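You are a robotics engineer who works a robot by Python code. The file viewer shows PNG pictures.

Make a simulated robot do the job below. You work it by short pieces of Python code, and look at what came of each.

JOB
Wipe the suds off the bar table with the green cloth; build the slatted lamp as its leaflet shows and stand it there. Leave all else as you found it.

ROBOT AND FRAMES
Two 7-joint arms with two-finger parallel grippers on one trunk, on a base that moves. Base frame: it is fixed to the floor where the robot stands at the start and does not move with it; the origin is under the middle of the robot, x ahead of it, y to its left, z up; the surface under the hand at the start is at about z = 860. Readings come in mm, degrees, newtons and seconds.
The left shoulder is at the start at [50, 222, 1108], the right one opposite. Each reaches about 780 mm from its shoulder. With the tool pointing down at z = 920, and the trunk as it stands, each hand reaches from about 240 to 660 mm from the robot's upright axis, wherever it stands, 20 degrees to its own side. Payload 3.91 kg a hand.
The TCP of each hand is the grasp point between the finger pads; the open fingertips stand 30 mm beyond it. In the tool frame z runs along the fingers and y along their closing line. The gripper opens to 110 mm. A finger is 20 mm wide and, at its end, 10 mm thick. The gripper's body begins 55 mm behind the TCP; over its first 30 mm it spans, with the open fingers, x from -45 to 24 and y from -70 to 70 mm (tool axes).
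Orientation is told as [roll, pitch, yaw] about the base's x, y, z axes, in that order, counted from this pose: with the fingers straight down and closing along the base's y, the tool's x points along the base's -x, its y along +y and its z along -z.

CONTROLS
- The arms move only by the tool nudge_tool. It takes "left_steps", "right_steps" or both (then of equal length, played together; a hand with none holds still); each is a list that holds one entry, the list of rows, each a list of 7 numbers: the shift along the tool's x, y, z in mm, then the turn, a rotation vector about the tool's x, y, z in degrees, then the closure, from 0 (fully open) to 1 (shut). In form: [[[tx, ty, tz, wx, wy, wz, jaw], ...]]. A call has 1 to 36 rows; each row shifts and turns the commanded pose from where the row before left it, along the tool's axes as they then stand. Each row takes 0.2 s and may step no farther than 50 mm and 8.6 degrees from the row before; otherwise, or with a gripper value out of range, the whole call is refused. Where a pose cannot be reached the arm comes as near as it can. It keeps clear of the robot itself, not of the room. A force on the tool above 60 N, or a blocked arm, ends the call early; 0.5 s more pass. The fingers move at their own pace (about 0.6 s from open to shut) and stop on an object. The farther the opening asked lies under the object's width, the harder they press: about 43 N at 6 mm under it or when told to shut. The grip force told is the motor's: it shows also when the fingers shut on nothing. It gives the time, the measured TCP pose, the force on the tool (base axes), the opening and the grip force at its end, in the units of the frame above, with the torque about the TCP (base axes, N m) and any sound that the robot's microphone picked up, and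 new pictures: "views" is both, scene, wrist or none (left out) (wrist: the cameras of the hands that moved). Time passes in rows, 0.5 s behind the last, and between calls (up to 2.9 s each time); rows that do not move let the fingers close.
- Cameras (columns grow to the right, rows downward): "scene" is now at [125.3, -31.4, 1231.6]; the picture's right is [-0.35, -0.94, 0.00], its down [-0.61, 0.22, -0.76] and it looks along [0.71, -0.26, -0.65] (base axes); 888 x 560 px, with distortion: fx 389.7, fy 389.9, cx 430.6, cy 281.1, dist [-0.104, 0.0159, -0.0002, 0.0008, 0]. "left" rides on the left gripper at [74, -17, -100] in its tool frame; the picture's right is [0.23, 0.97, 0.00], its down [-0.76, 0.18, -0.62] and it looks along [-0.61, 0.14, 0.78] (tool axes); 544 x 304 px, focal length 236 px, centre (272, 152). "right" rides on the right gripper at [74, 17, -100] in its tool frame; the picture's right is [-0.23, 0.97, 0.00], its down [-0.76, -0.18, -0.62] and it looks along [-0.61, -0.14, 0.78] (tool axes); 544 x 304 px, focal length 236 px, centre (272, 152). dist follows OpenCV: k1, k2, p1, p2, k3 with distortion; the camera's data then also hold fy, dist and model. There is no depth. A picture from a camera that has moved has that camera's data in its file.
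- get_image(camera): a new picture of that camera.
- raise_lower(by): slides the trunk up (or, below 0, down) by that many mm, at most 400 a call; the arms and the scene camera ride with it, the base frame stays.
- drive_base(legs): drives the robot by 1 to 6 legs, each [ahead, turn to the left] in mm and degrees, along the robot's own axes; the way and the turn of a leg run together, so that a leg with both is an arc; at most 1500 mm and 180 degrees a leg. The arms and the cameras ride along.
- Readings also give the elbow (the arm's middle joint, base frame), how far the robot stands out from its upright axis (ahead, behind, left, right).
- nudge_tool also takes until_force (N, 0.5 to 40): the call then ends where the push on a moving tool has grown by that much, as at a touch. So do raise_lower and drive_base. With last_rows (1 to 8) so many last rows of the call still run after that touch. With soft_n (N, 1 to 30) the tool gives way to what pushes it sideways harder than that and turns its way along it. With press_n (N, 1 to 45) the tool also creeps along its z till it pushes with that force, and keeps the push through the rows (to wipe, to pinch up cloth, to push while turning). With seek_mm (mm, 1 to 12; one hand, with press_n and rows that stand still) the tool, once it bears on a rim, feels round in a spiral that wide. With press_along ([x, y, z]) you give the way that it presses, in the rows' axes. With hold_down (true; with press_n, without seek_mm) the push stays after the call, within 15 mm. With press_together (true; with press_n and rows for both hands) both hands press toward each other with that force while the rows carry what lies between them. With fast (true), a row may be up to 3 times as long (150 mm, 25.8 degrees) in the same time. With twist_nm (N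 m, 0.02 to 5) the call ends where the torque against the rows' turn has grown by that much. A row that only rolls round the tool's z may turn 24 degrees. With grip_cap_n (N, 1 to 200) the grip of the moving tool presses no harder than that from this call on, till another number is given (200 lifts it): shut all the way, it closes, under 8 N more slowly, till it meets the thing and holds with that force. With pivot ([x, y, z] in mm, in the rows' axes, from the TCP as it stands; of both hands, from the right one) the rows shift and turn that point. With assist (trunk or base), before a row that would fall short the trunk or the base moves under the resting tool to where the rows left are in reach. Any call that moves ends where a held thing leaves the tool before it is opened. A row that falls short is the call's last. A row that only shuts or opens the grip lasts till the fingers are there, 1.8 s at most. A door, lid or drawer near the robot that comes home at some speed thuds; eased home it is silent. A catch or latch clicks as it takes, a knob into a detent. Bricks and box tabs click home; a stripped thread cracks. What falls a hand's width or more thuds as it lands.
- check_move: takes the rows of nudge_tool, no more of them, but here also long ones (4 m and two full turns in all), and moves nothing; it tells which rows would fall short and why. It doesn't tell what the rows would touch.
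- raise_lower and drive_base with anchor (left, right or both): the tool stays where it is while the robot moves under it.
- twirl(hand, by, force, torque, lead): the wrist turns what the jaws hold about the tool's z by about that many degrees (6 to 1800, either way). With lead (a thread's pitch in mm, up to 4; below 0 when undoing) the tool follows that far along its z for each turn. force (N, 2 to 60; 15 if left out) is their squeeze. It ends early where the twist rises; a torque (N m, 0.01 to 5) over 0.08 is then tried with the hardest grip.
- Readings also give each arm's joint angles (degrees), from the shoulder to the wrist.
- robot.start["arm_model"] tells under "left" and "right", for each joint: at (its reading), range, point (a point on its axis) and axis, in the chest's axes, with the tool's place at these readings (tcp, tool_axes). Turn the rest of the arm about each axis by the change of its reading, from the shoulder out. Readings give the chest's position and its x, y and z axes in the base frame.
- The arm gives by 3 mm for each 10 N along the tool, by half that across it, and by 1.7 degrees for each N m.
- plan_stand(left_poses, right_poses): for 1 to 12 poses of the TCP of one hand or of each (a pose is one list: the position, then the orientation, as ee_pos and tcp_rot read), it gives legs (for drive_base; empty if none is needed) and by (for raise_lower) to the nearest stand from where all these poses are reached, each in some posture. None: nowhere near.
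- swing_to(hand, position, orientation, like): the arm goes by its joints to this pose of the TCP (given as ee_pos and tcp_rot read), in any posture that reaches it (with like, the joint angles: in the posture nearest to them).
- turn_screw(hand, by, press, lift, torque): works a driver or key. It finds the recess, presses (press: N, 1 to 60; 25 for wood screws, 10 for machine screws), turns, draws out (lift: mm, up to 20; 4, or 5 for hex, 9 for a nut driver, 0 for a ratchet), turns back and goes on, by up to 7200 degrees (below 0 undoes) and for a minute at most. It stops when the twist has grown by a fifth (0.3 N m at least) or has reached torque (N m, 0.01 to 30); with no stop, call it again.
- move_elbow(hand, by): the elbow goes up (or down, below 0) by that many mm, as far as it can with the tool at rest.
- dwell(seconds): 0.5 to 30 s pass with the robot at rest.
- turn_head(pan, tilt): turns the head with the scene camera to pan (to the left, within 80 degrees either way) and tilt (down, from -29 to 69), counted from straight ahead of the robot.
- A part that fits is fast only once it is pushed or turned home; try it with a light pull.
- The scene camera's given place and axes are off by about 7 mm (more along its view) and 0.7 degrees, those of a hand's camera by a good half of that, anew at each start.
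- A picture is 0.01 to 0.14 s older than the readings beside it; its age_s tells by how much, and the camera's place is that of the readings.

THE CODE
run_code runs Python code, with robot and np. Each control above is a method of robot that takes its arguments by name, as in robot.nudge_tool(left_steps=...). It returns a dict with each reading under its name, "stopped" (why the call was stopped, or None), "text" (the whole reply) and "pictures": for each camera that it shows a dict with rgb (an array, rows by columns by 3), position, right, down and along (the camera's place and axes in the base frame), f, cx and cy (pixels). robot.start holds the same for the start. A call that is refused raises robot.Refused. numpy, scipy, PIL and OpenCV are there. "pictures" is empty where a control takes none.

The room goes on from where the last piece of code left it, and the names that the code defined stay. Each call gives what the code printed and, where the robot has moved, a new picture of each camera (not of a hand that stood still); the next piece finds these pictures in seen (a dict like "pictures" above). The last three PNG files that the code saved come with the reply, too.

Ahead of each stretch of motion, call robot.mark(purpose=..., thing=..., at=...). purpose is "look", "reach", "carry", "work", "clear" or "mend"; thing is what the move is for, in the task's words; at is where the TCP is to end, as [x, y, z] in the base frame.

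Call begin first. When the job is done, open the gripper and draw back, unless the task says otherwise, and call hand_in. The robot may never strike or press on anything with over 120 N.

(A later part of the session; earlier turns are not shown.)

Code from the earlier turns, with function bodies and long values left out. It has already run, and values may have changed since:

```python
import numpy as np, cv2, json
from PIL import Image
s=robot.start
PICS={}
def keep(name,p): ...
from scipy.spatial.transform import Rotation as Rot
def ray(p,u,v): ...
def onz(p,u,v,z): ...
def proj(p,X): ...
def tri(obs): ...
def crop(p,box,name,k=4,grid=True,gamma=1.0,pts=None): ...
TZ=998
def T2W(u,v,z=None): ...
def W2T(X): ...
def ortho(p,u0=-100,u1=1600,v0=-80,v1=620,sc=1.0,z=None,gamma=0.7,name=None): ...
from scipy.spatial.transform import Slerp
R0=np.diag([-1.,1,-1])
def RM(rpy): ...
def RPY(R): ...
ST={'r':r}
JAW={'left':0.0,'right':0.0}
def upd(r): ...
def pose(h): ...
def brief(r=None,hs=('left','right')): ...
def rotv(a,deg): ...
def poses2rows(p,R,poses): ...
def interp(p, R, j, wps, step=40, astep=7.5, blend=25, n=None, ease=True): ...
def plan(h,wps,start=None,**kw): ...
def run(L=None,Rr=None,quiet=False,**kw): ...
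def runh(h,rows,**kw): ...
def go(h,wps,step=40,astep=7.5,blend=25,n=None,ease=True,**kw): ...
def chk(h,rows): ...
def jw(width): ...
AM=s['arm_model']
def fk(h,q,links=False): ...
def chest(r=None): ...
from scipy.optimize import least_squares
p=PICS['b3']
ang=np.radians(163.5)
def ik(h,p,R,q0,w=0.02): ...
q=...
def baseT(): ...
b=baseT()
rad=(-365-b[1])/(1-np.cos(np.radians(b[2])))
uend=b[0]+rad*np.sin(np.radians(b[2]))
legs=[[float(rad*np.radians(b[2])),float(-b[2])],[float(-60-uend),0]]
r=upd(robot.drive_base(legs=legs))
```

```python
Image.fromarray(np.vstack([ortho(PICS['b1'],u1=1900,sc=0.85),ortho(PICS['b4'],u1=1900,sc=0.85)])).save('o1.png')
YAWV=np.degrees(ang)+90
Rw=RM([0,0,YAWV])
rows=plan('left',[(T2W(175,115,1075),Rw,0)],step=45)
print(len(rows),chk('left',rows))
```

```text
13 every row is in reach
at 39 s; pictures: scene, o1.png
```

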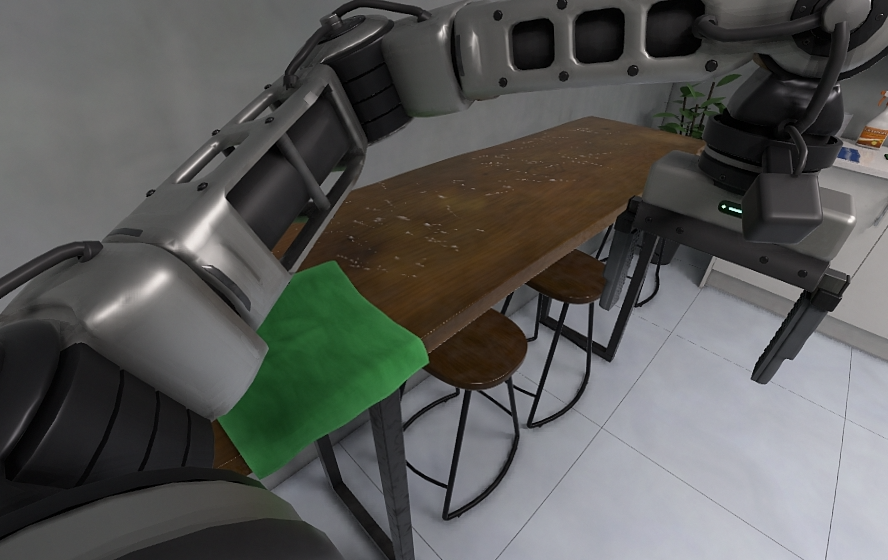

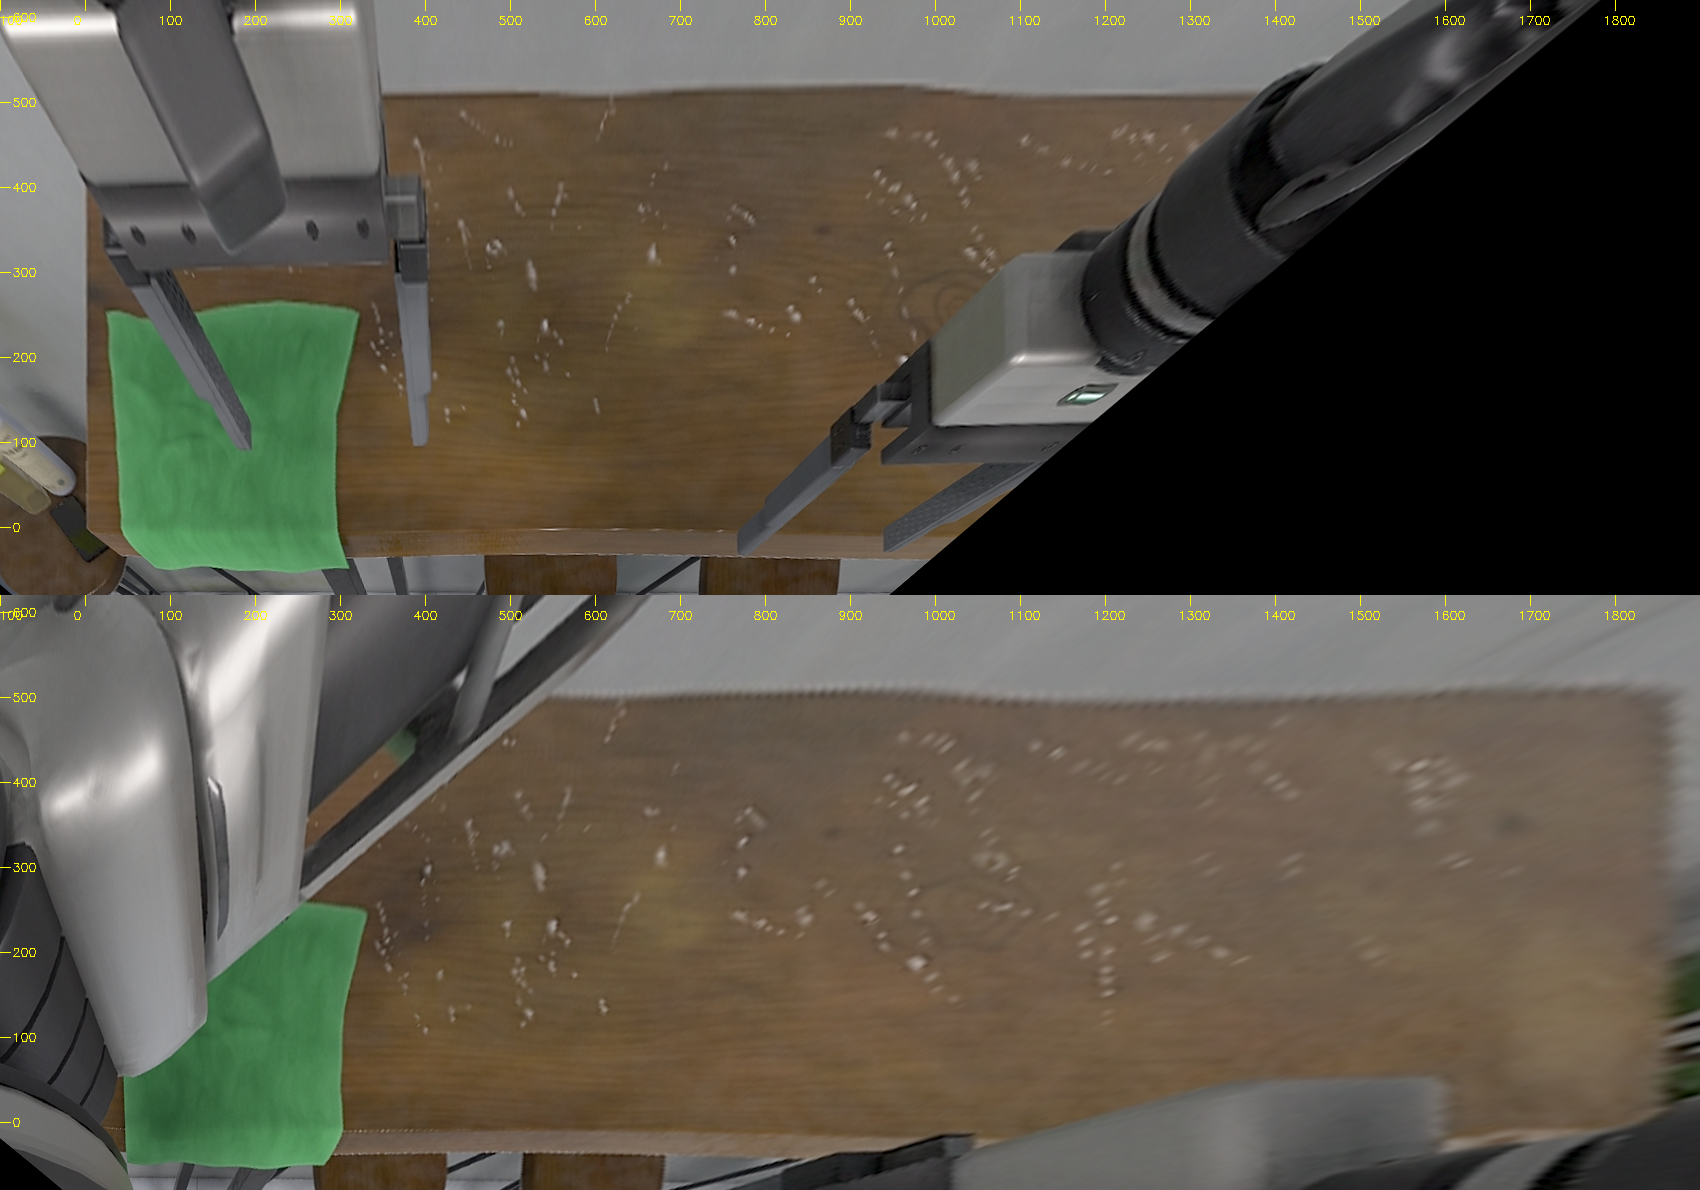

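```python
robot.mark(purpose='reach',thing='green cloth',at=T2W(175,115,1030).tolist())
r=go('left',[(T2W(185,95,1100),Rw,0),(T2W(175,115,1050),Rw,0)],step=45,views='both')
PICS['b5']=r['pictures']['scene'];PICS['bl5']=r['pictures']['left']
if not r['stopped']:
    r=go('left',[(T2W(175,115,1018),Rw,0)],step=5,ease=False,until_force=5)
    print(W2T(r['left_ee_pos']))
```

```text
t 42.8 stopped None base [-776.4, 44.9, 164.0] chest z 1235.5
  left [-1147.5, -346.7, 1047.5] [0.0, 0.1, -106.8] F [-0.7, 0.3, 1.1] M [-0.05, 0.01, -0.01] w 109.8 0.1 q [103.2, 112.2, -98.5, 120.7, -92.1, 95.7, -82.0] el [-879.8, -451.7, 1211.1]
  >> left joints allow a turn about the tool's z of: [90.0, -250.0]
t 44.4 stopped stopped in row 5 (left hand): the force on the tool changed by as much as was asked; the commanded pose now lies on the row's line, as far along as the tool got base [-776.4, 44.8, 164.0] chest z 1235.4
  left [-1147.4, -348.7, 1033.4] [-0.1, 0.1, -106.4] F [-0.2, -0.5, 1.9] M [0.02, -0.01, 0.03] w 109.8 0.1 q [101.4, 112.3, -100.4, 120.5, -93.5, 92.3, -81.6] el [-877.8, -450.6, 1215.0]
  >> left joints allow a turn about the tool's z of: [90.0, -250.0]
  >> stopped in row 5 (left hand): the force on the tool changed by as much as was asked; the commanded pose now lies on the row's line, as far along as the tool got
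[ 174.6  116.1 1033.4]
at 44 s; pictures: scene, left
```

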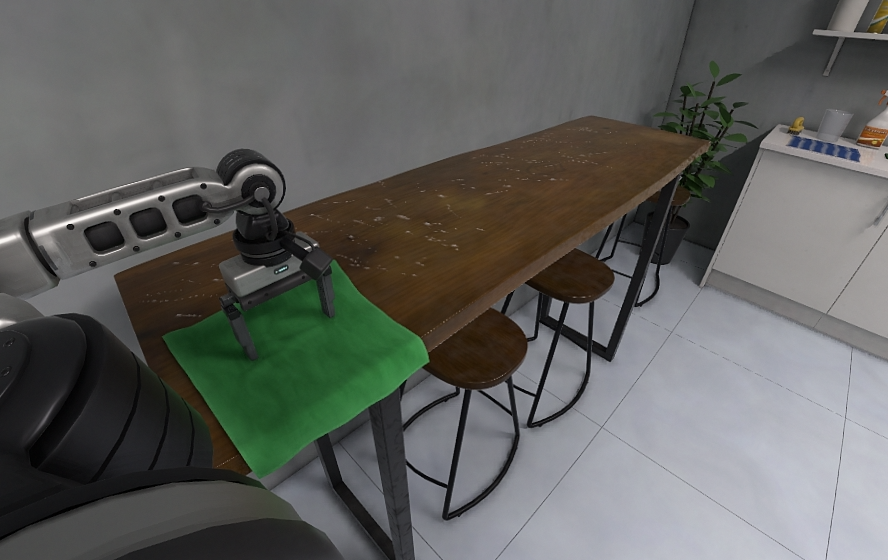

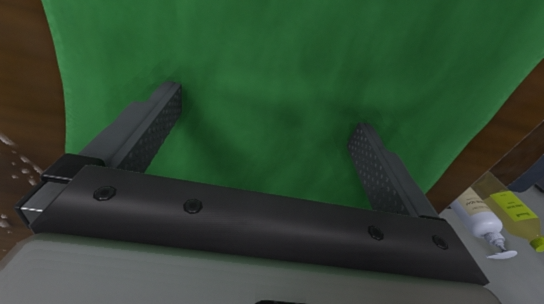

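```python
TZ=1000
PICS['b6']=seen['scene']
robot.mark(purpose='work',thing='green cloth',at=T2W(175,115,1032).tolist())
rows=[[0,0,0,0,0,0,0]]*2+[[0,0,0,0,0,0,float(j)] for j in np.linspace(0.08,1,12)]+[[0,0,0,0,0,0,1.]]*2
r=run(L=rows,press_n=7,views='both')
ortho(PICS['b6'],u0=-50,u1=900,sc=1.6,name='o1');
```

```text
t 54.1 stopped None base [-776.4, 44.8, 164.0] chest z 1235.5
  left [-1148.2, -346.1, 1033.1] [-0.4, -0.1, -106.2] F [-0.1, -0.9, 6.9] M [-0.01, -0.05, 0.03] w 8.2 7.0 q [100.8, 112.2, -100.1, 120.8, -93.7, 91.7, -81.2] el [-876.7, -453.2, 1210.9]
  >> left joints allow a turn about the tool's z of: [90.0, -250.0]
at 54 s; pictures: scene, left, o1.png
```

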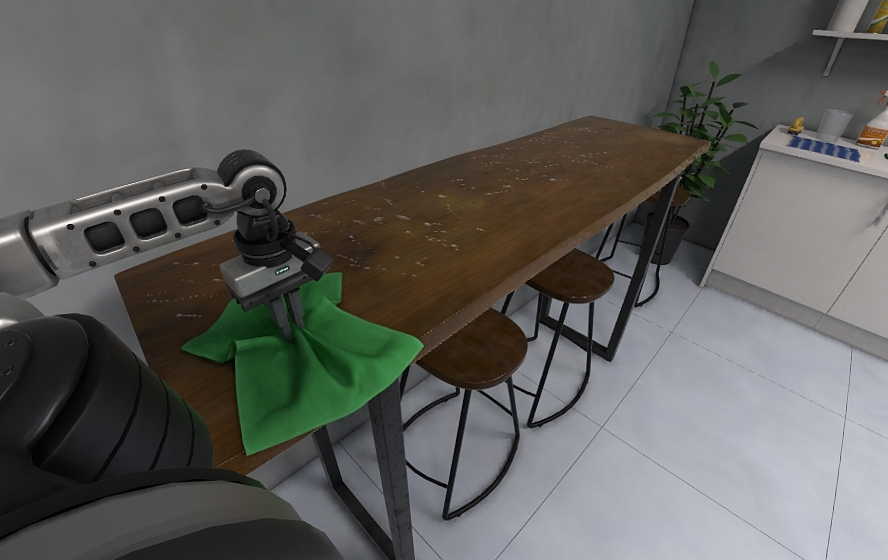

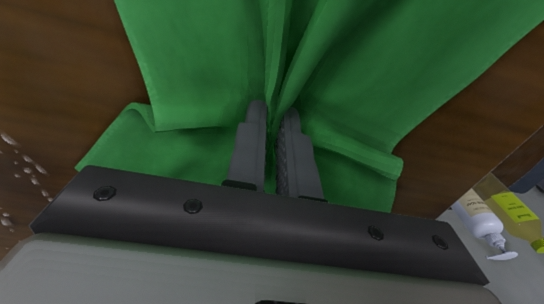

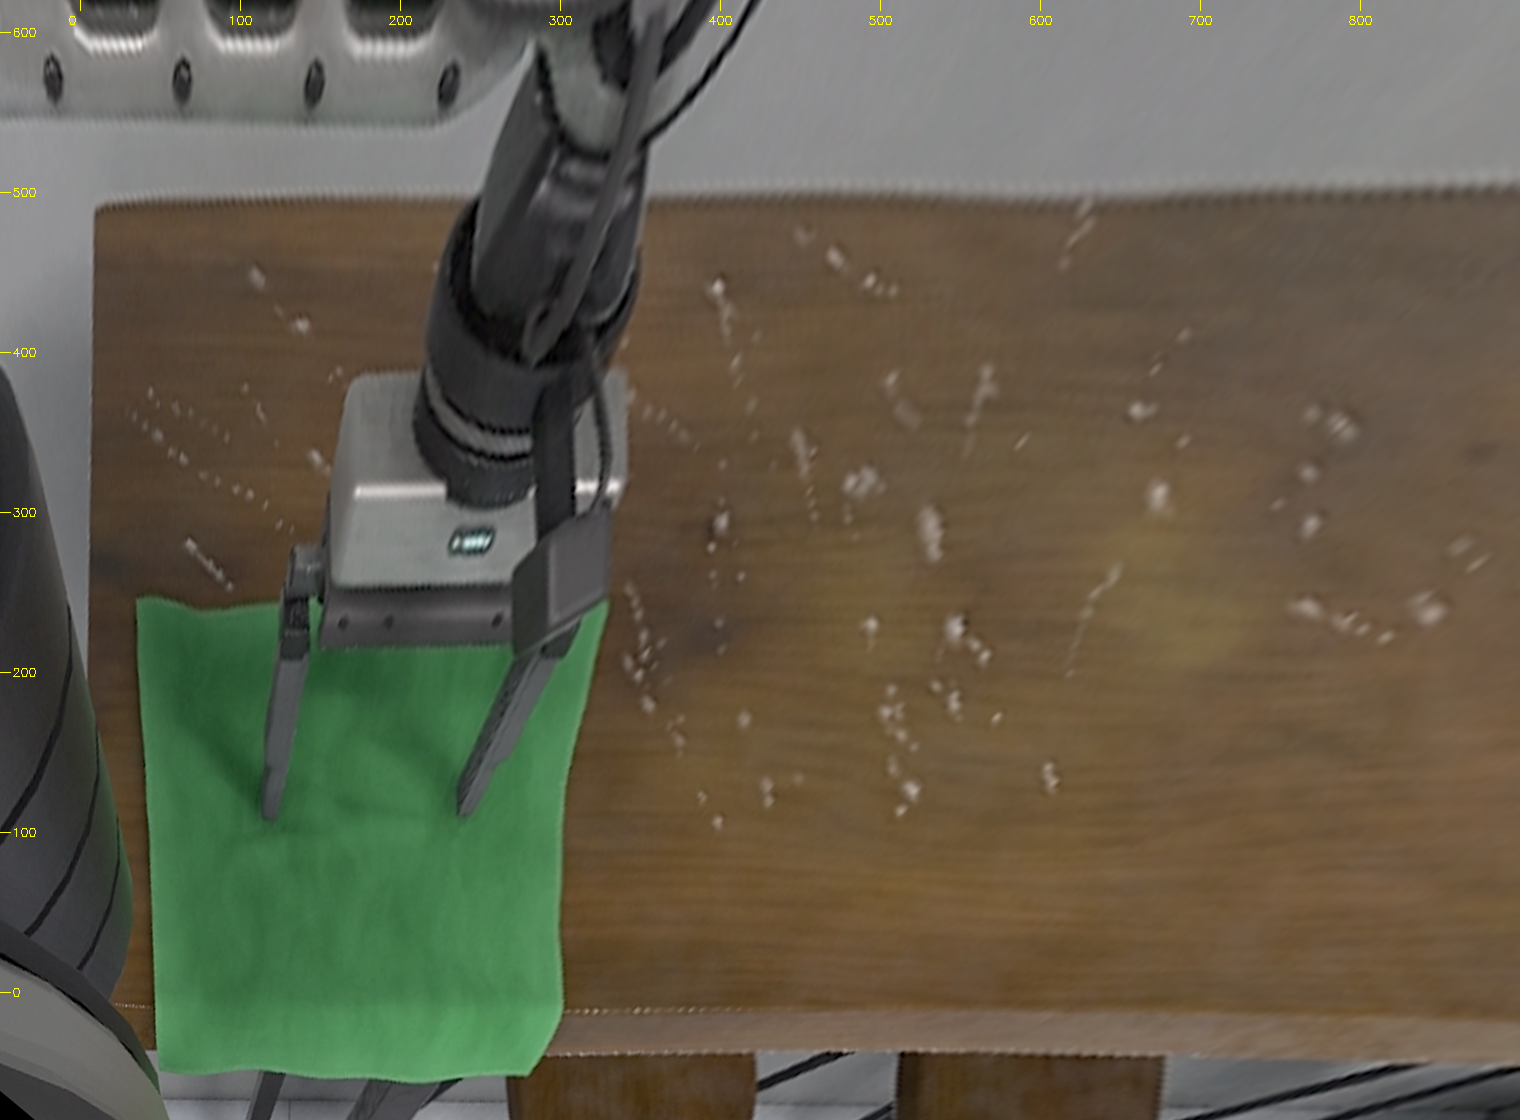

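```python
def Rt(tilt,dyaw=0): return RM([0,-tilt,YAWV+dyaw])
ZT=1003
def tipwp(u,v,tilt=0,dyaw=0,z=None,j=1.0):
    R=Rt(tilt,dyaw); return (T2W(u,v,ZT if z is None else z)-30*R[:,2]+np.array([0,0,10*np.sin(np.radians(abs(tilt)))]),R,j)
robot.mark(purpose='work',thing='wipe the suds with the green cloth',at=T2W(80,330,1033).tolist())
wps=[tipwp(400,140),tipwp(400,230),tipwp(330,330),tipwp(70,330)]
rows=plan('left',wps,step=35)
print(len(rows),chk('left',rows))
r=run(L=rows,press_n=8,views='both'); print(W2T(r['left_ee_pos']))
PICS['b7']=r['pictures']['scene']
ortho(PICS['b7'],u0=-50,u1=900,sc=1.6,name='o1');
```

```text
21 every row is in reach
t 58.7 stopped None base [-776.4, 44.9, 164.0] chest z 1235.5
  left [-1109.6, -585.1, 1031.5] [0.0, -0.1, -106.8] F [-2.1, 0.6, 7.4] M [0.03, 0.06, 0.02] w 8.0 5.1 q [87.1, 116.0, -91.5, 76.0, -87.9, 86.3, -130.8] el [-855.2, -450.0, 1239.0]
  >> left joints allow a turn about the tool's z of: [40.0, -300.0]
[  71.2  332.  1031.5]
at 59 s; pictures: scene, left, o1.png
```

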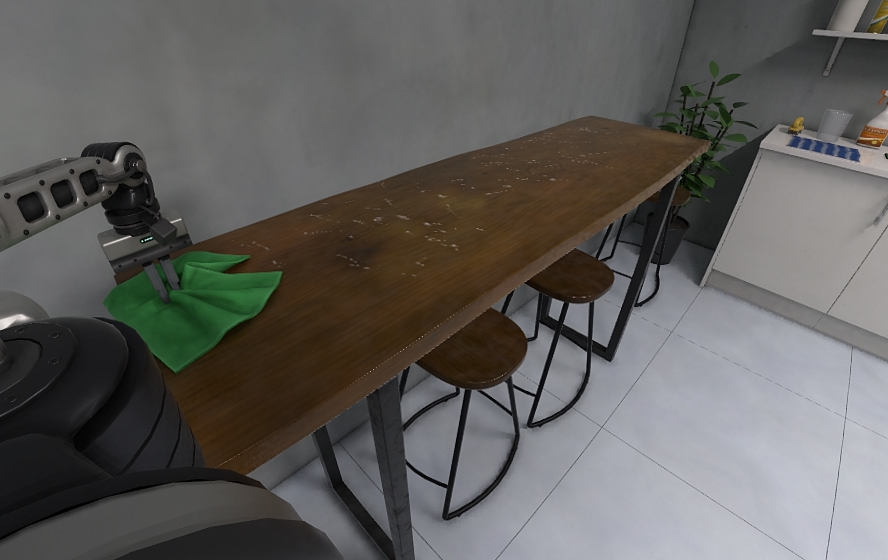

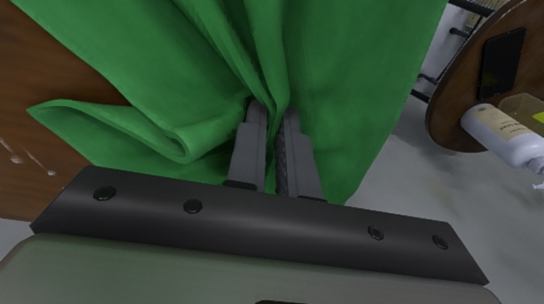

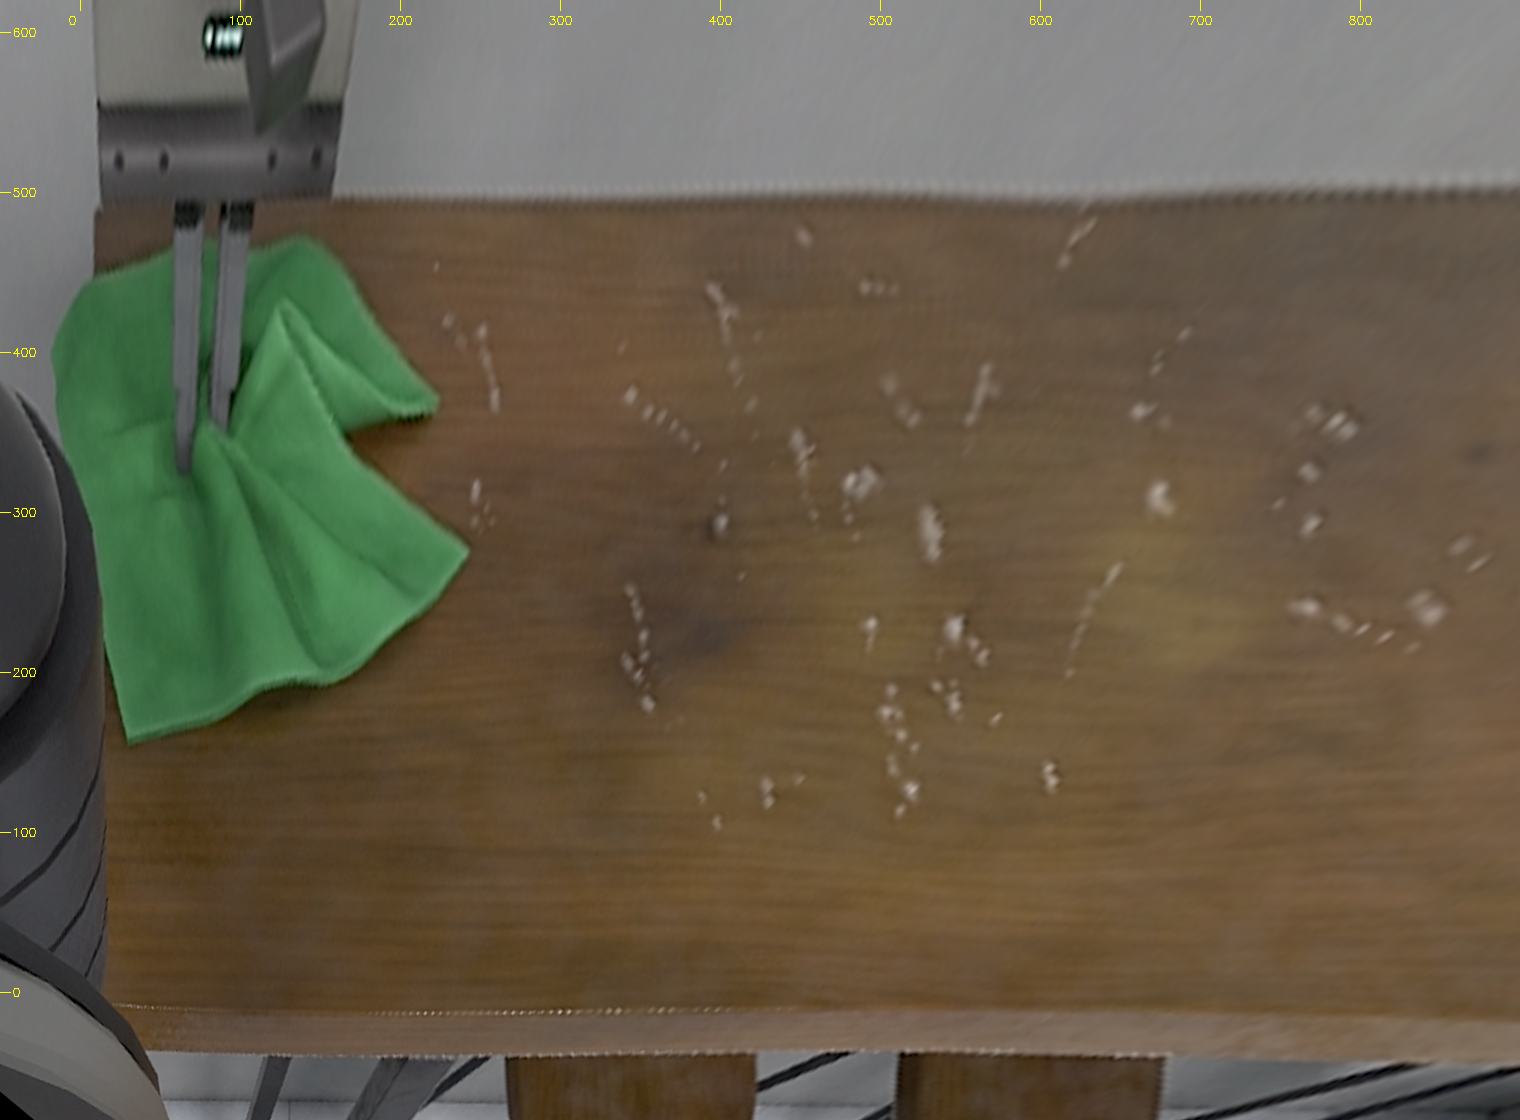

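```python
def avgimg(cam='scene',n=6):
    ps=[]
    for i in range(n):
        g=robot.get_image(camera=cam)
        g=g['pictures'][cam] if 'pictures' in g else g
        ps.append(g)
    p=dict(ps[-1]); p['rgb']=np.mean([x['rgb'].astype(np.float32) for x in ps],0).round().astype(np.uint8)
    p['sd']=float(np.std([x['rgb'].astype(np.float32) for x in ps],0).mean())
    return p
pa=avgimg(); print(pa['sd'])
path=[W2T(x[0]) for x in interp(T2W(175,115,1033),Rt(0),1,wps,step=5)]
def drawpath(im,path,u0,v1,sc,col=(255,0,0)):
    for w in path: cv2.circle(im,(int((w[0]-u0)*sc),int((v1-w[1])*sc)),1,col,-1)
    return im
a=drawpath(ortho(PICS['b6'],u0=200,u1=480,v0=60,v1=460,sc=2.8),path,200,460,2.8)
b=drawpath(ortho(pa,u0=200,u1=480,v0=60,v1=460,sc=2.8),path,200,460,2.8)
Image.fromarray(np.hstack([a,b])).save('o1.png')
```

```text
0.662976861000061
at 59 s; pictures: o1.png
```

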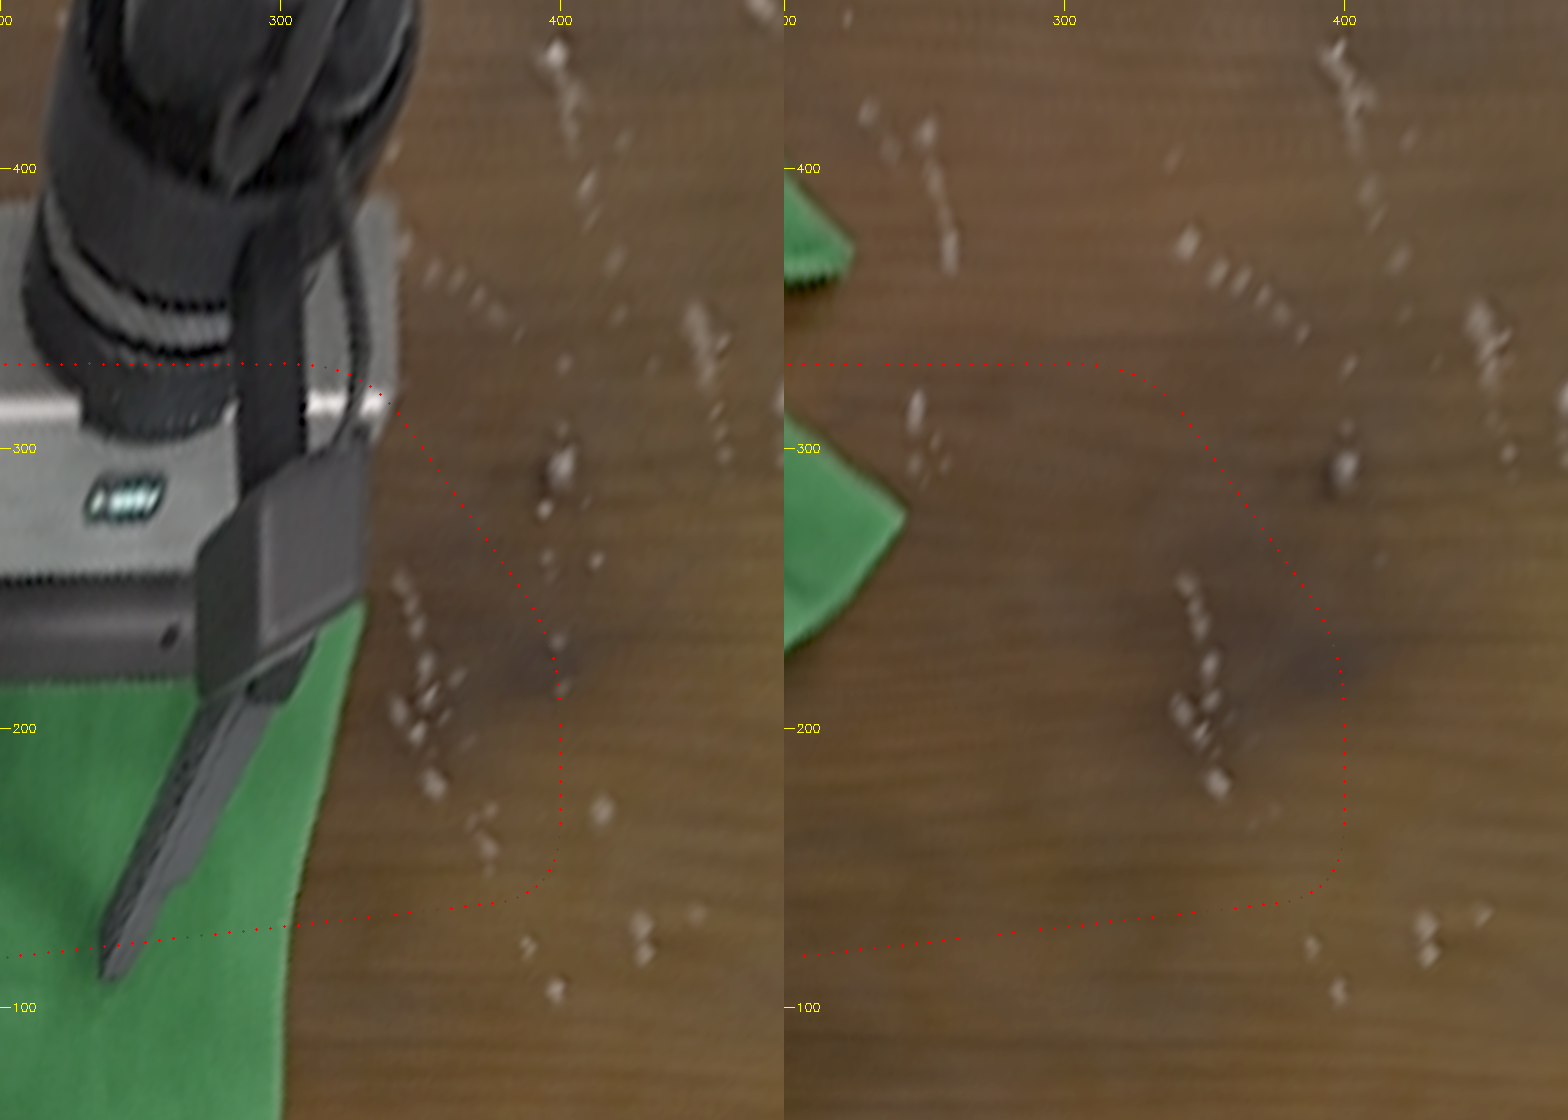

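```python
def suds(p,thr=9,umax=1830):
    im=p['rgb'].astype(np.float32)
    b=im[...,2]; bg=cv2.medianBlur(p['rgb'],11).astype(np.float32)
    d=b-bg[...,2]
    wood=(bg[...,0]>bg[...,1]+3)&(bg[...,0]>bg[...,2]*1.22)
    wood=cv2.erode(wood.astype(np.uint8),np.ones((3,3),np.uint8))>0
    ys,xs=np.nonzero((d>thr)&wood&(im[...,0]>=bg[...,0]+3))
    out=[]
    for x,y in zip(xs,ys):
        o,dd=ray(p,x,y)
        if dd[2]>=-0.05: continue
        w=W2T(o+dd*(TZ-o[2])/dd[2])
        if 15<w[0]<umax and 25<w[1]<497: out.append([w[0],w[1],d[y,x]])
    return np.array(out).reshape(-1,3)
S=np.vstack([suds(PICS[k]) for k in ('b1','b2','b4','b6')]+[suds(pa)])
im=ortho(pa,u0=-50,u1=1900,sc=0.85)
im=drawpath(im,S,-50,620,0.85)
Image.fromarray(im).save('o1.png'); print(len(S))
```

```text
6482
at 59 s; pictures: o1.png
```

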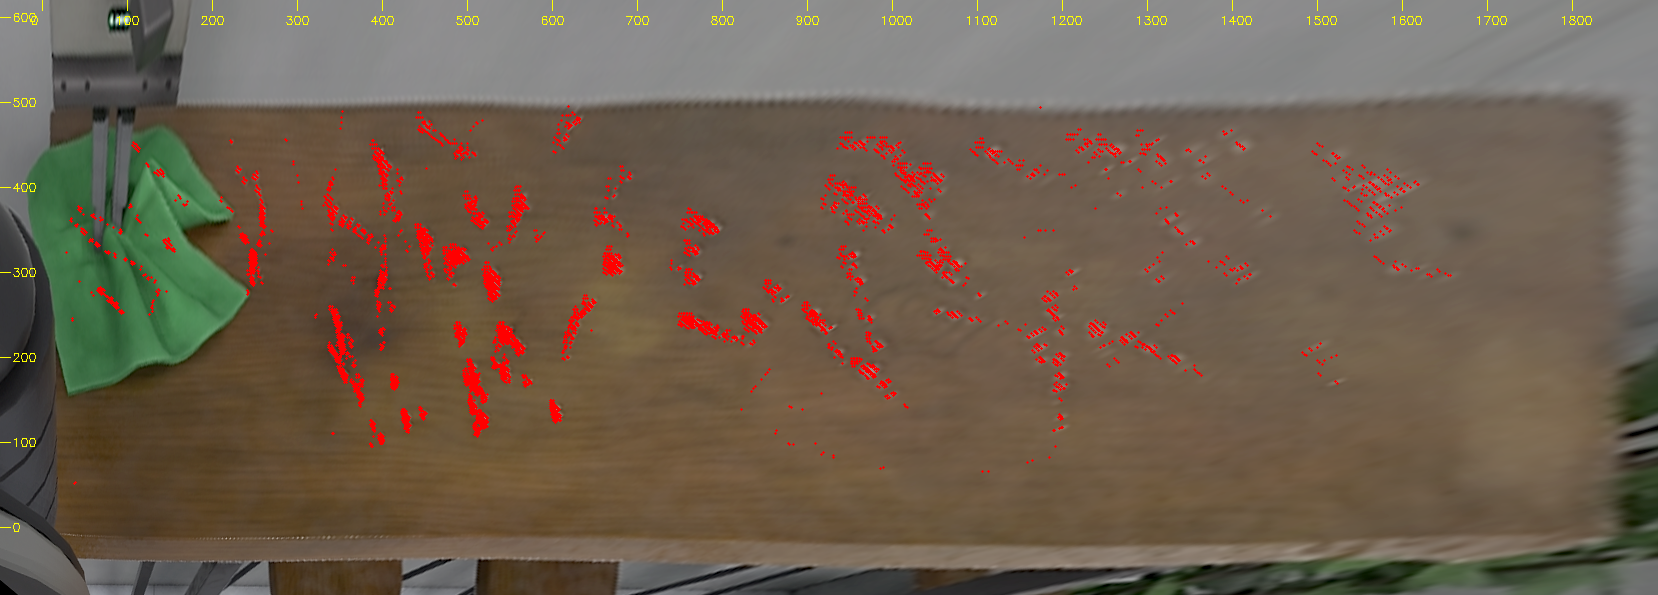

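```python
def tl(v): return float(np.clip((v-250)*0.13,0,30))
def strokes(lines,up):
    pts=[]
    for (k,sl,v0,v1) in lines:
        vs=[v0]+([250] if v0<240 and v1>260 else [])+[v1]
        if not up: vs=vs[::-1]
        pts+=[(k+(470-v)*sl,v) for v in vs]; up=not up
    return pts
def wipe(pts,step=38,press=11,do=True,views='both'):
    wps=[tipwp(u,v,tl(v)) for u,v in pts]
    p,R=pose('left')
    ps=interp(p,R,1.0,wps,step=step,blend=12)
    # keep the height at which the tool now bears
    w=W2T(p+30*R[:,2]); t0=np.degrees(np.arccos(-R[2,2])); dz=w[2]-10*np.sin(np.radians(t0))-ZT
    ps=[(q+np.array([0,0,dz]),Q,j) for q,Q,j in ps]
    rows=poses2rows(p,R,ps)
    print(len(rows),'rows; dz',round(dz,1))
    if not do:
        print(chk('left',rows))
        c,C=chest(); q=np.array(ST['r']['left_joint angles']); worst=0;qs=[]
        for a,A,_ in ps:
            q,e=ik('left',C.T@(a-c),C.T@A,q); worst=max(worst,e); qs.append(q)
        print('worst',worst,np.min(qs,0),np.max(qs,0)); return
    r=run(L=rows,press_n=press,views=views); print(W2T(r['left_ee_pos']+30*pose('left')[1][:,2])); return r
pts=strokes([(35,0,310,390),(77,0,225,450),(118,0.03,225,460),(158,0.06,290,445),(198,0.1,280,465),(238,0.14,270,445)],True)
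wipe(pts,do=False)
```

```text
36 rows; dz -1.5
every row is in reach
worst 0.0037428332976951087 [  84.    83.1  -94.8   43.3 -105.8   65.4 -128.9] [  87.2  127.3  -90.1  104.4  -89.2   86.5 -107.8]
at 59 s; pictures: scene
```

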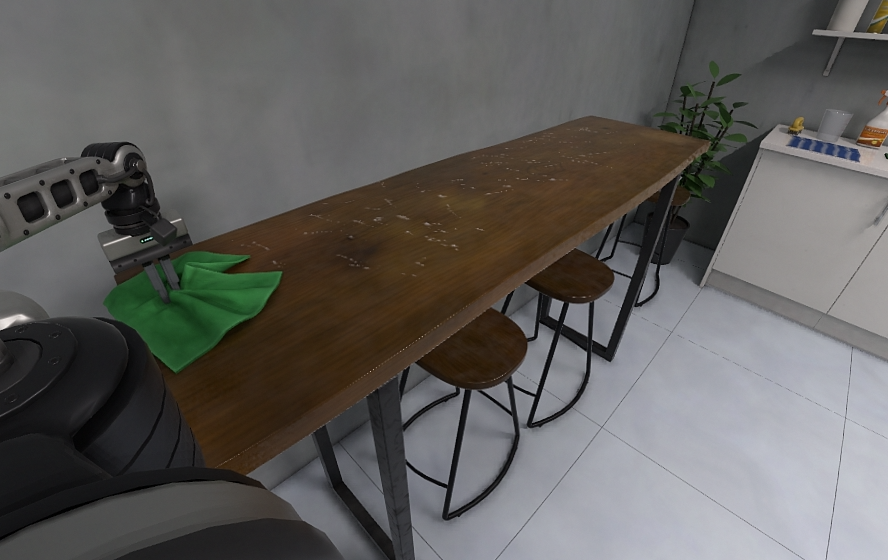

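```python
def interp_exact(p,R,j,wps,step=40,astep=7.5):
    out=[]
    for w in wps:
        q=np.array(w[0],float);Q=w[1] if w[1] is not None else R;J=w[2] if w[2] is not None else j
        a=np.degrees(Rot.from_matrix(R.T@Q).magnitude())
        n=max(1,int(np.ceil(max(np.linalg.norm(q-p)/step,a/astep)-1e-6)))
        sl=Slerp([0,1],Rot.from_matrix(np.array([R,Q])))
        for i in range(1,n+1): out.append((p+(q-p)*i/n,sl(i/n).as_matrix(),j+(J-j)*i/n))
        p,R,j=q,Q,J
    return out
def wipe(pts,step=42,press=11,do=True,views='both'):
    wps=[tipwp(u,v,tl(v)) for u,v in pts]
    p,R=pose('left')
    w=W2T(p+30*R[:,2]); t0=np.degrees(np.arccos(min(1,-R[2,2]))); dz=w[2]-10*np.sin(np.radians(t0))-ZT
    ps=interp_exact(p,R,1.0,[(q+np.array([0,0,dz]),Q,j) for q,Q,j in wps],step=step)
    rows=poses2rows(p,R,ps)
    print(len(rows),'rows; dz',round(dz,1))
    c,C=chest(); q=np.array(ST['r']['left_joint angles']); worst=0;qs=[]
    for a,A,_ in ps:
        q,e=ik('left',C.T@(a-c),C.T@A,q); worst=max(worst,e); qs.append(q)
    print('worst',round(worst,2),np.min(qs,0),np.max(qs,0))
    if not do or worst>2: return
    robot.mark(purpose='work',thing='wipe the suds with the green cloth',at=ps[-1][0].tolist())
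    r=run(L=rows,press_n=press,views=views); print(W2T(r['left_ee_pos']+30*pose('left')[1][:,2])); return r
r=wipe(pts)
pa=avgimg(); ortho(pa,u0=-50,u1=900,sc=1.6,name='o1');
```

```text
39 rows; dz -1.5
worst 0.0 [  83.8   82.1  -95.6   41.6 -105.9   64.1 -129.1] [  87.3  128.2  -90.1  106.3  -88.9   86.5 -106.3]
t 67.7 stopped None base [-776.4, 44.8, 164.0] chest z 1233.9
  left [-1279.4, -480.1, 1032.7] [-0.2, -3.2, -106.2] F [-1.1, -5.0, 18.7] M [-0.09, 0.03, 0.03] w 7.7 5.6 q [61.8, 89.4, -64.2, 69.9, -92.4, 86.6, -109.5] el [-991.7, -433.8, 1231.4]
  >> left joints allow a turn about the tool's z of: [60.0, -280.0]
[ 264.   281.2 1002.7]
at 68 s; pictures: scene, left, o1.png
```

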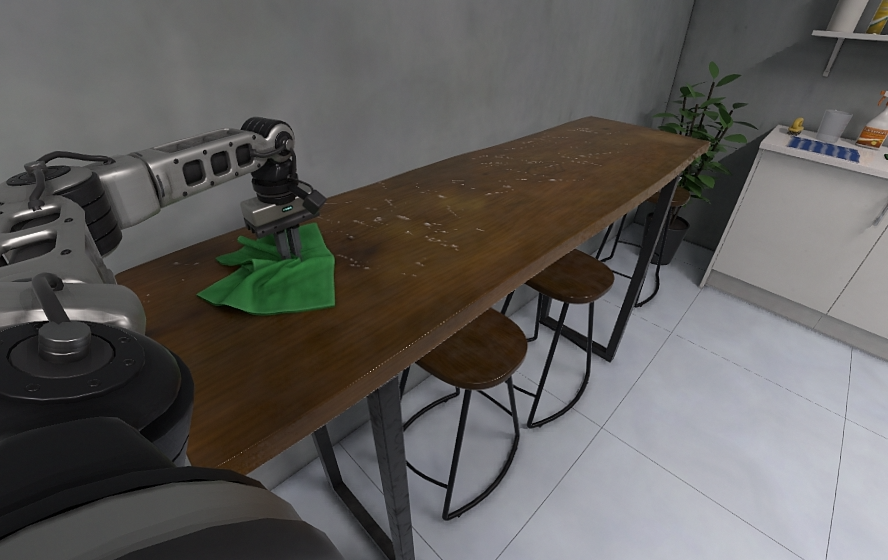

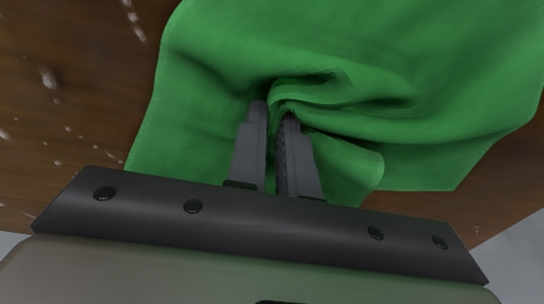

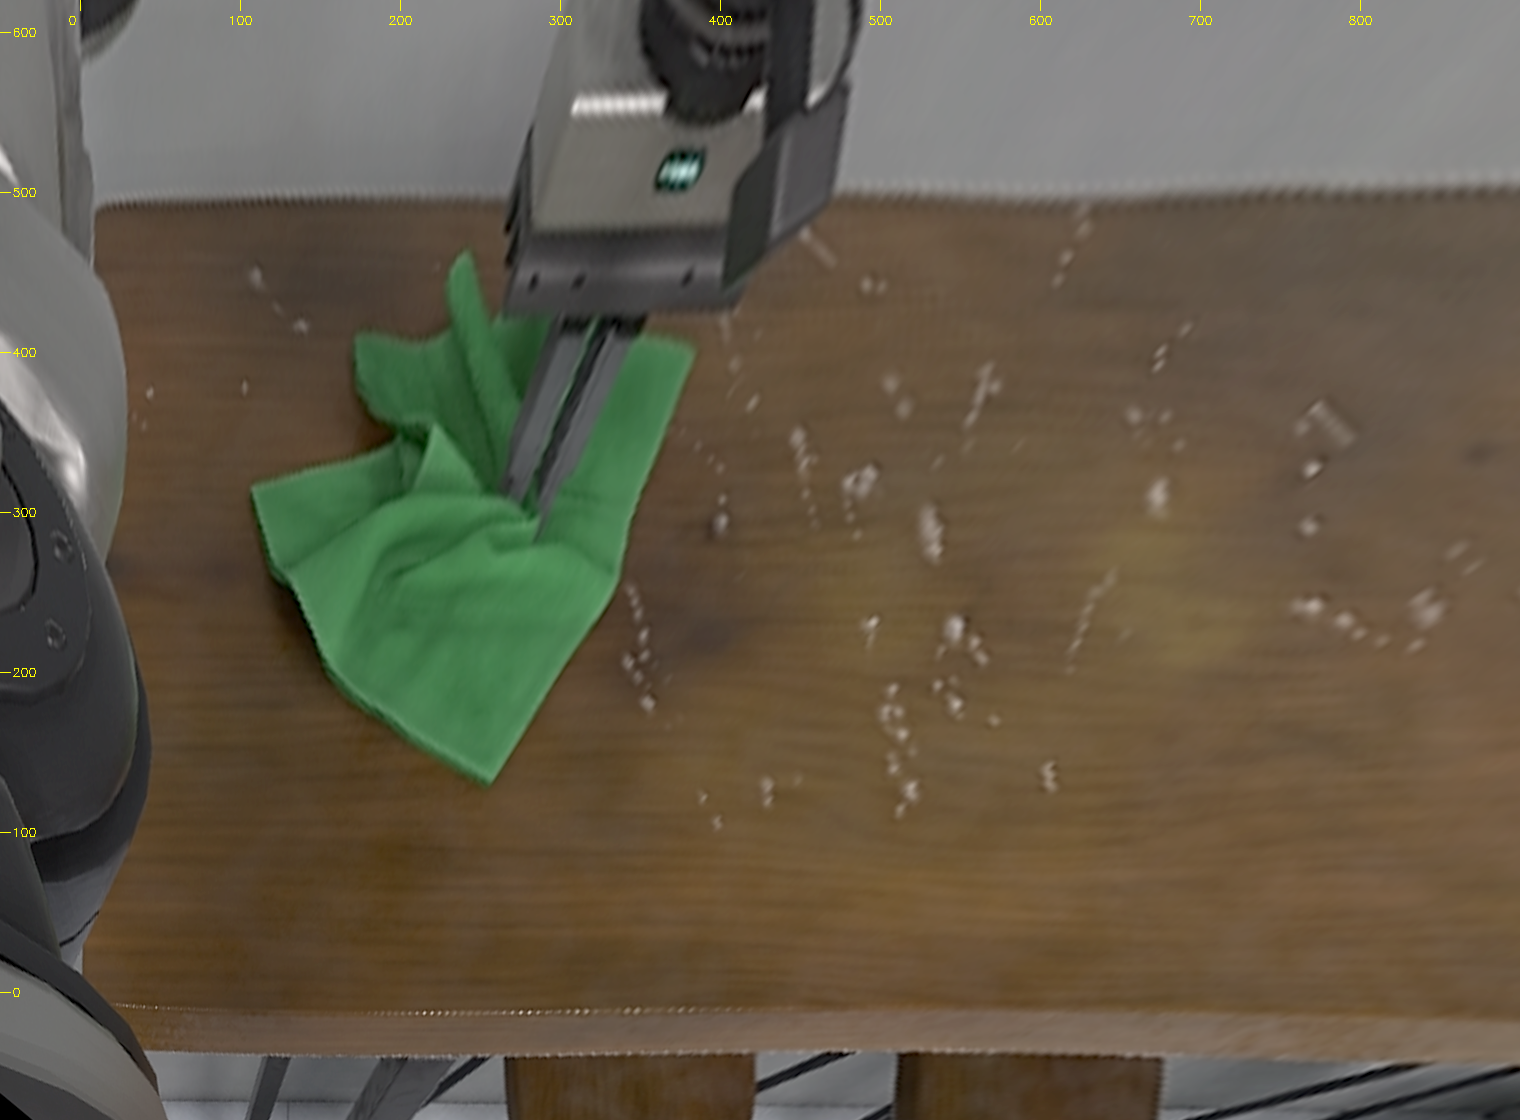

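```python
def tl(v): return float(np.clip((v-380)*0.15,0,16))
r=wipe([(225,380),(215,450),(135,410),(103,445)],step=30,views=None)
r=wipe([(97,372),(38,372),(33,345),(60,300),(200,250)],step=30)
pa=avgimg(); ortho(pa,u0=-50,u1=900,sc=1.6,name='o1');
```

```text
12 rows; dz -0.8
worst 16.11 [  62.3   69.   -68.1    2.  -109.8   77.1 -166.2] [  84.9   88.3  -62.2   62.2  -92.1   91.4 -116.3]
17 rows; dz -0.8
worst 0.0 [  58.7   93.   -87.1   57.5  -89.4   72.4 -144.1] [  63.1  122.1  -65.7   88.1  -70.2   84.9 -107.5]
t 71.7 stopped None base [-776.4, 44.8, 164.0] chest z 1233.9
  left [-1209.3, -469.2, 1032.5] [0.5, 0.5, -106.4] F [1.8, -2.4, 10.6] M [-0.09, -0.02, 0.02] w 7.7 4.9 q [47.4, 105.3, -62.4, 86.7, -78.3, 77.5, -107.7] el [-932.6, -444.2, 1282.3]
  >> left joints allow a turn about the tool's z of: [60.0, -280.0]
[ 199.5  248.9 1002.5]
at 72 s; pictures: scene, left, o1.png
```

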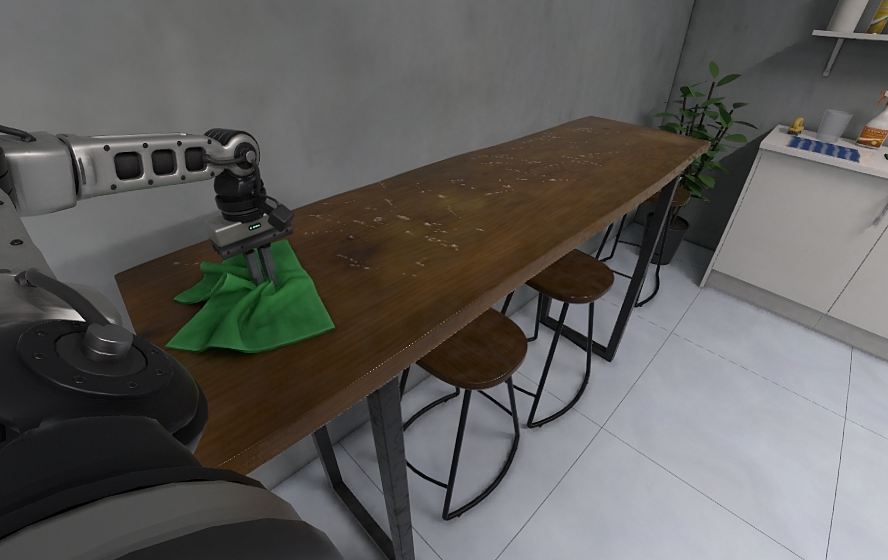

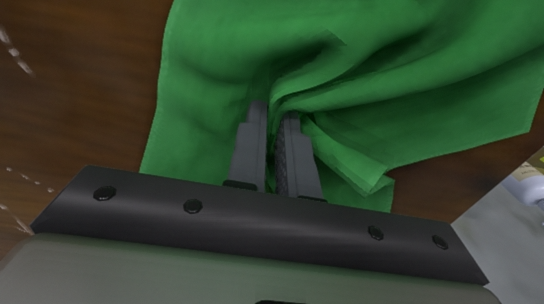

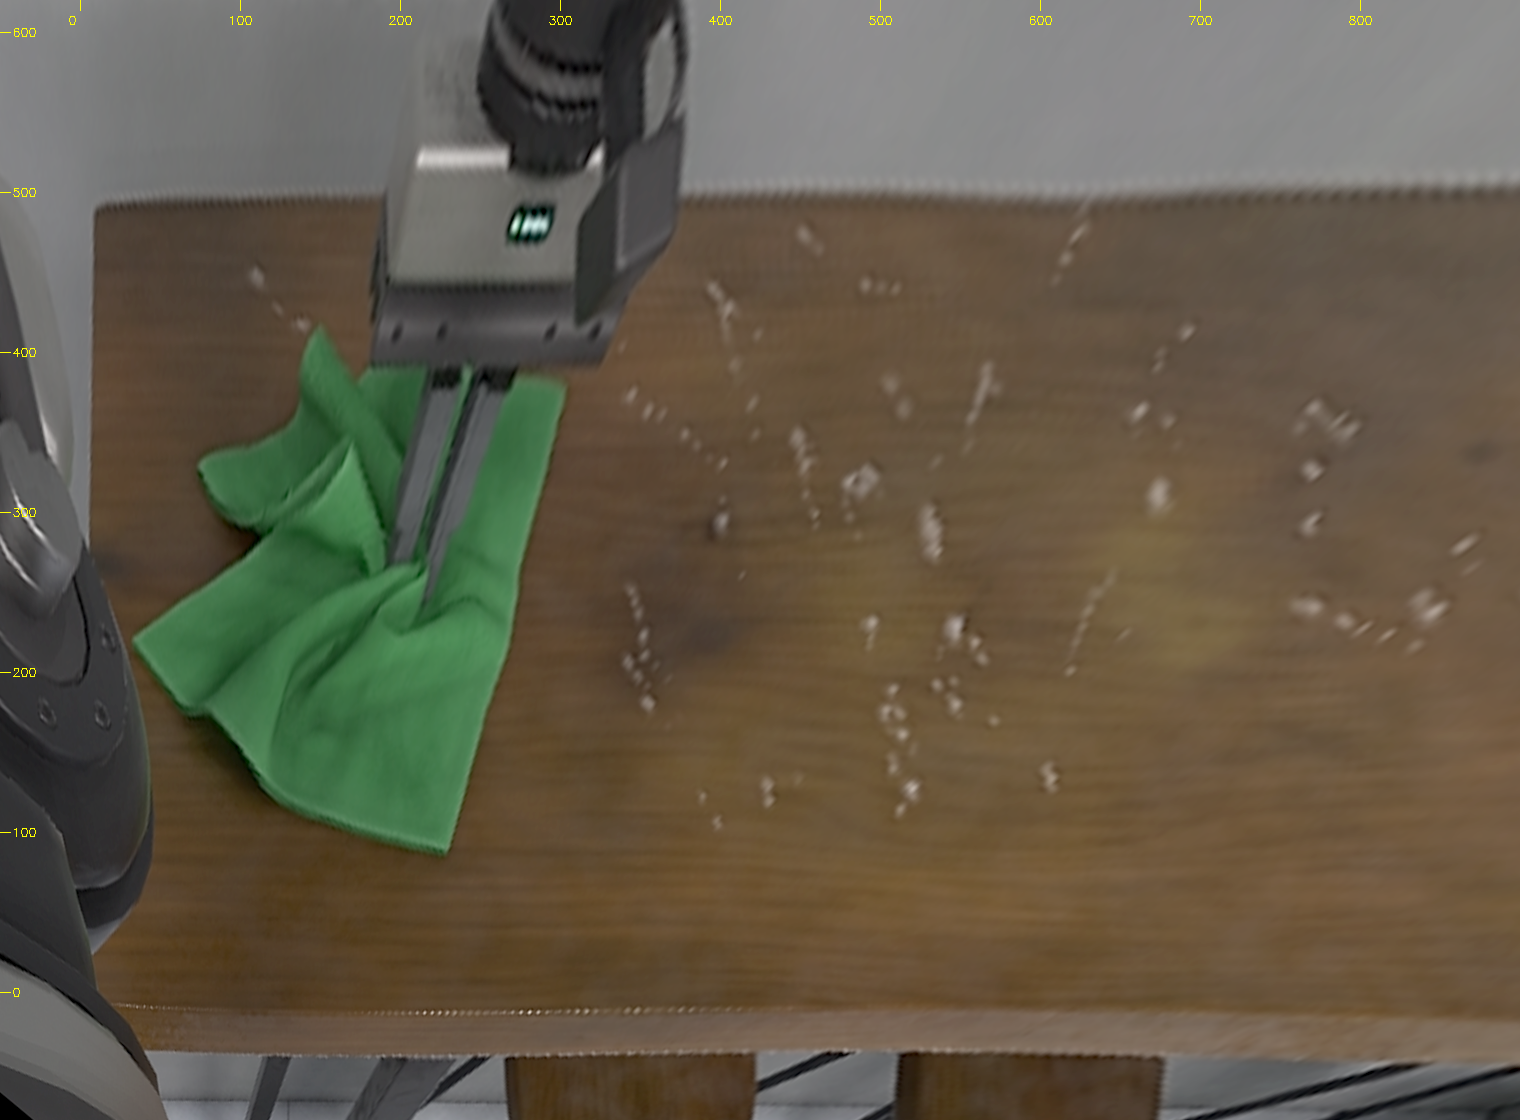

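```python
def tl(v): return float(np.clip((v-300)*0.18,0,20))
r=wipe([(160,380),(135,418),(103,452)],step=25,views=None)
r=run(L=[[0,0,0,0,0,0,1.]]*4,press_n=11); print(W2T(r['left_ee_pos']+30*pose('left')[1][:,2]))
```

```text
10 rows; dz -0.6
worst 0.0 [  45.5  104.3  -73.3   54.8  -86.7   60.7 -135.9] [  47.2  105.8  -62.7   83.7  -79.8   76.7 -110.3]
Traceback (most recent call last):
  File "code23", line 3, in <module>
    r=wipe([(160,380),(135,418),(103,452)],step=25,views=None)
  File "code21", line 25, in wipe
    r=run(L=rows,press_n=press,views=views); print(W2T(r['left_ee_pos']+30*pose('left')[1][:,2])); return r
  File "code11", line 67, in run
    r=upd(robot.nudge_tool(**a))
          ~~~~~~~~~~~~~~~~^^^^^
Refused: views must be both, scene, wrist or none
at 72 s; pictures: none, as the robot has not moved
```

```python
r=wipe([(160,380),(135,418),(103,452)],step=25,views='none')
r=run(L=[[0,0,0,0,0,0,1.]]*3,press_n=11); print(W2T(r['left_ee_pos']+30*pose('left')[1][:,2]))
```

```text
10 rows; dz -0.6
worst 0.0 [  45.5  104.3  -73.3   54.8  -86.7   60.7 -135.9] [  47.2  105.8  -62.7   83.7  -79.8   76.7 -110.3]
t 74.2 stopped None base [-776.4, 44.9, 164.0] chest z 1234.6
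  left [-1172.7, -679.7, 1033.7] [0.2, -19.6, -106.9] F [-0.3, 1.7, 5.0] M [0.01, 0.02, -0.03] w 7.7 4.9 q [44.5, 104.7, -72.2, 55.5, -79.7, 60.2, -135.8] el [-934.9, -443.0, 1279.0]
  >> left joints allow a turn about the tool's z of: [30.0, -310.0]
[ 104.8  450.7 1005.4]
t 75.2 stopped None base [-776.4, 44.9, 164.0] chest z 1234.1
  left [-1172.7, -680.0, 1033.5] [0.2, -19.8, -106.7] F [0.2, 2.9, 8.9] M [0.09, 0.01, -0.05] w 7.7 5.3 q [44.4, 104.5, -72.3, 55.2, -79.6, 60.0, -135.9] el [-936.5, -444.7, 1277.3]
  >> left joints allow a turn about the tool's z of: [30.0, -310.0]
[ 104.7  451.1 1005.3]
at 75 s; pictures: scene, left
```

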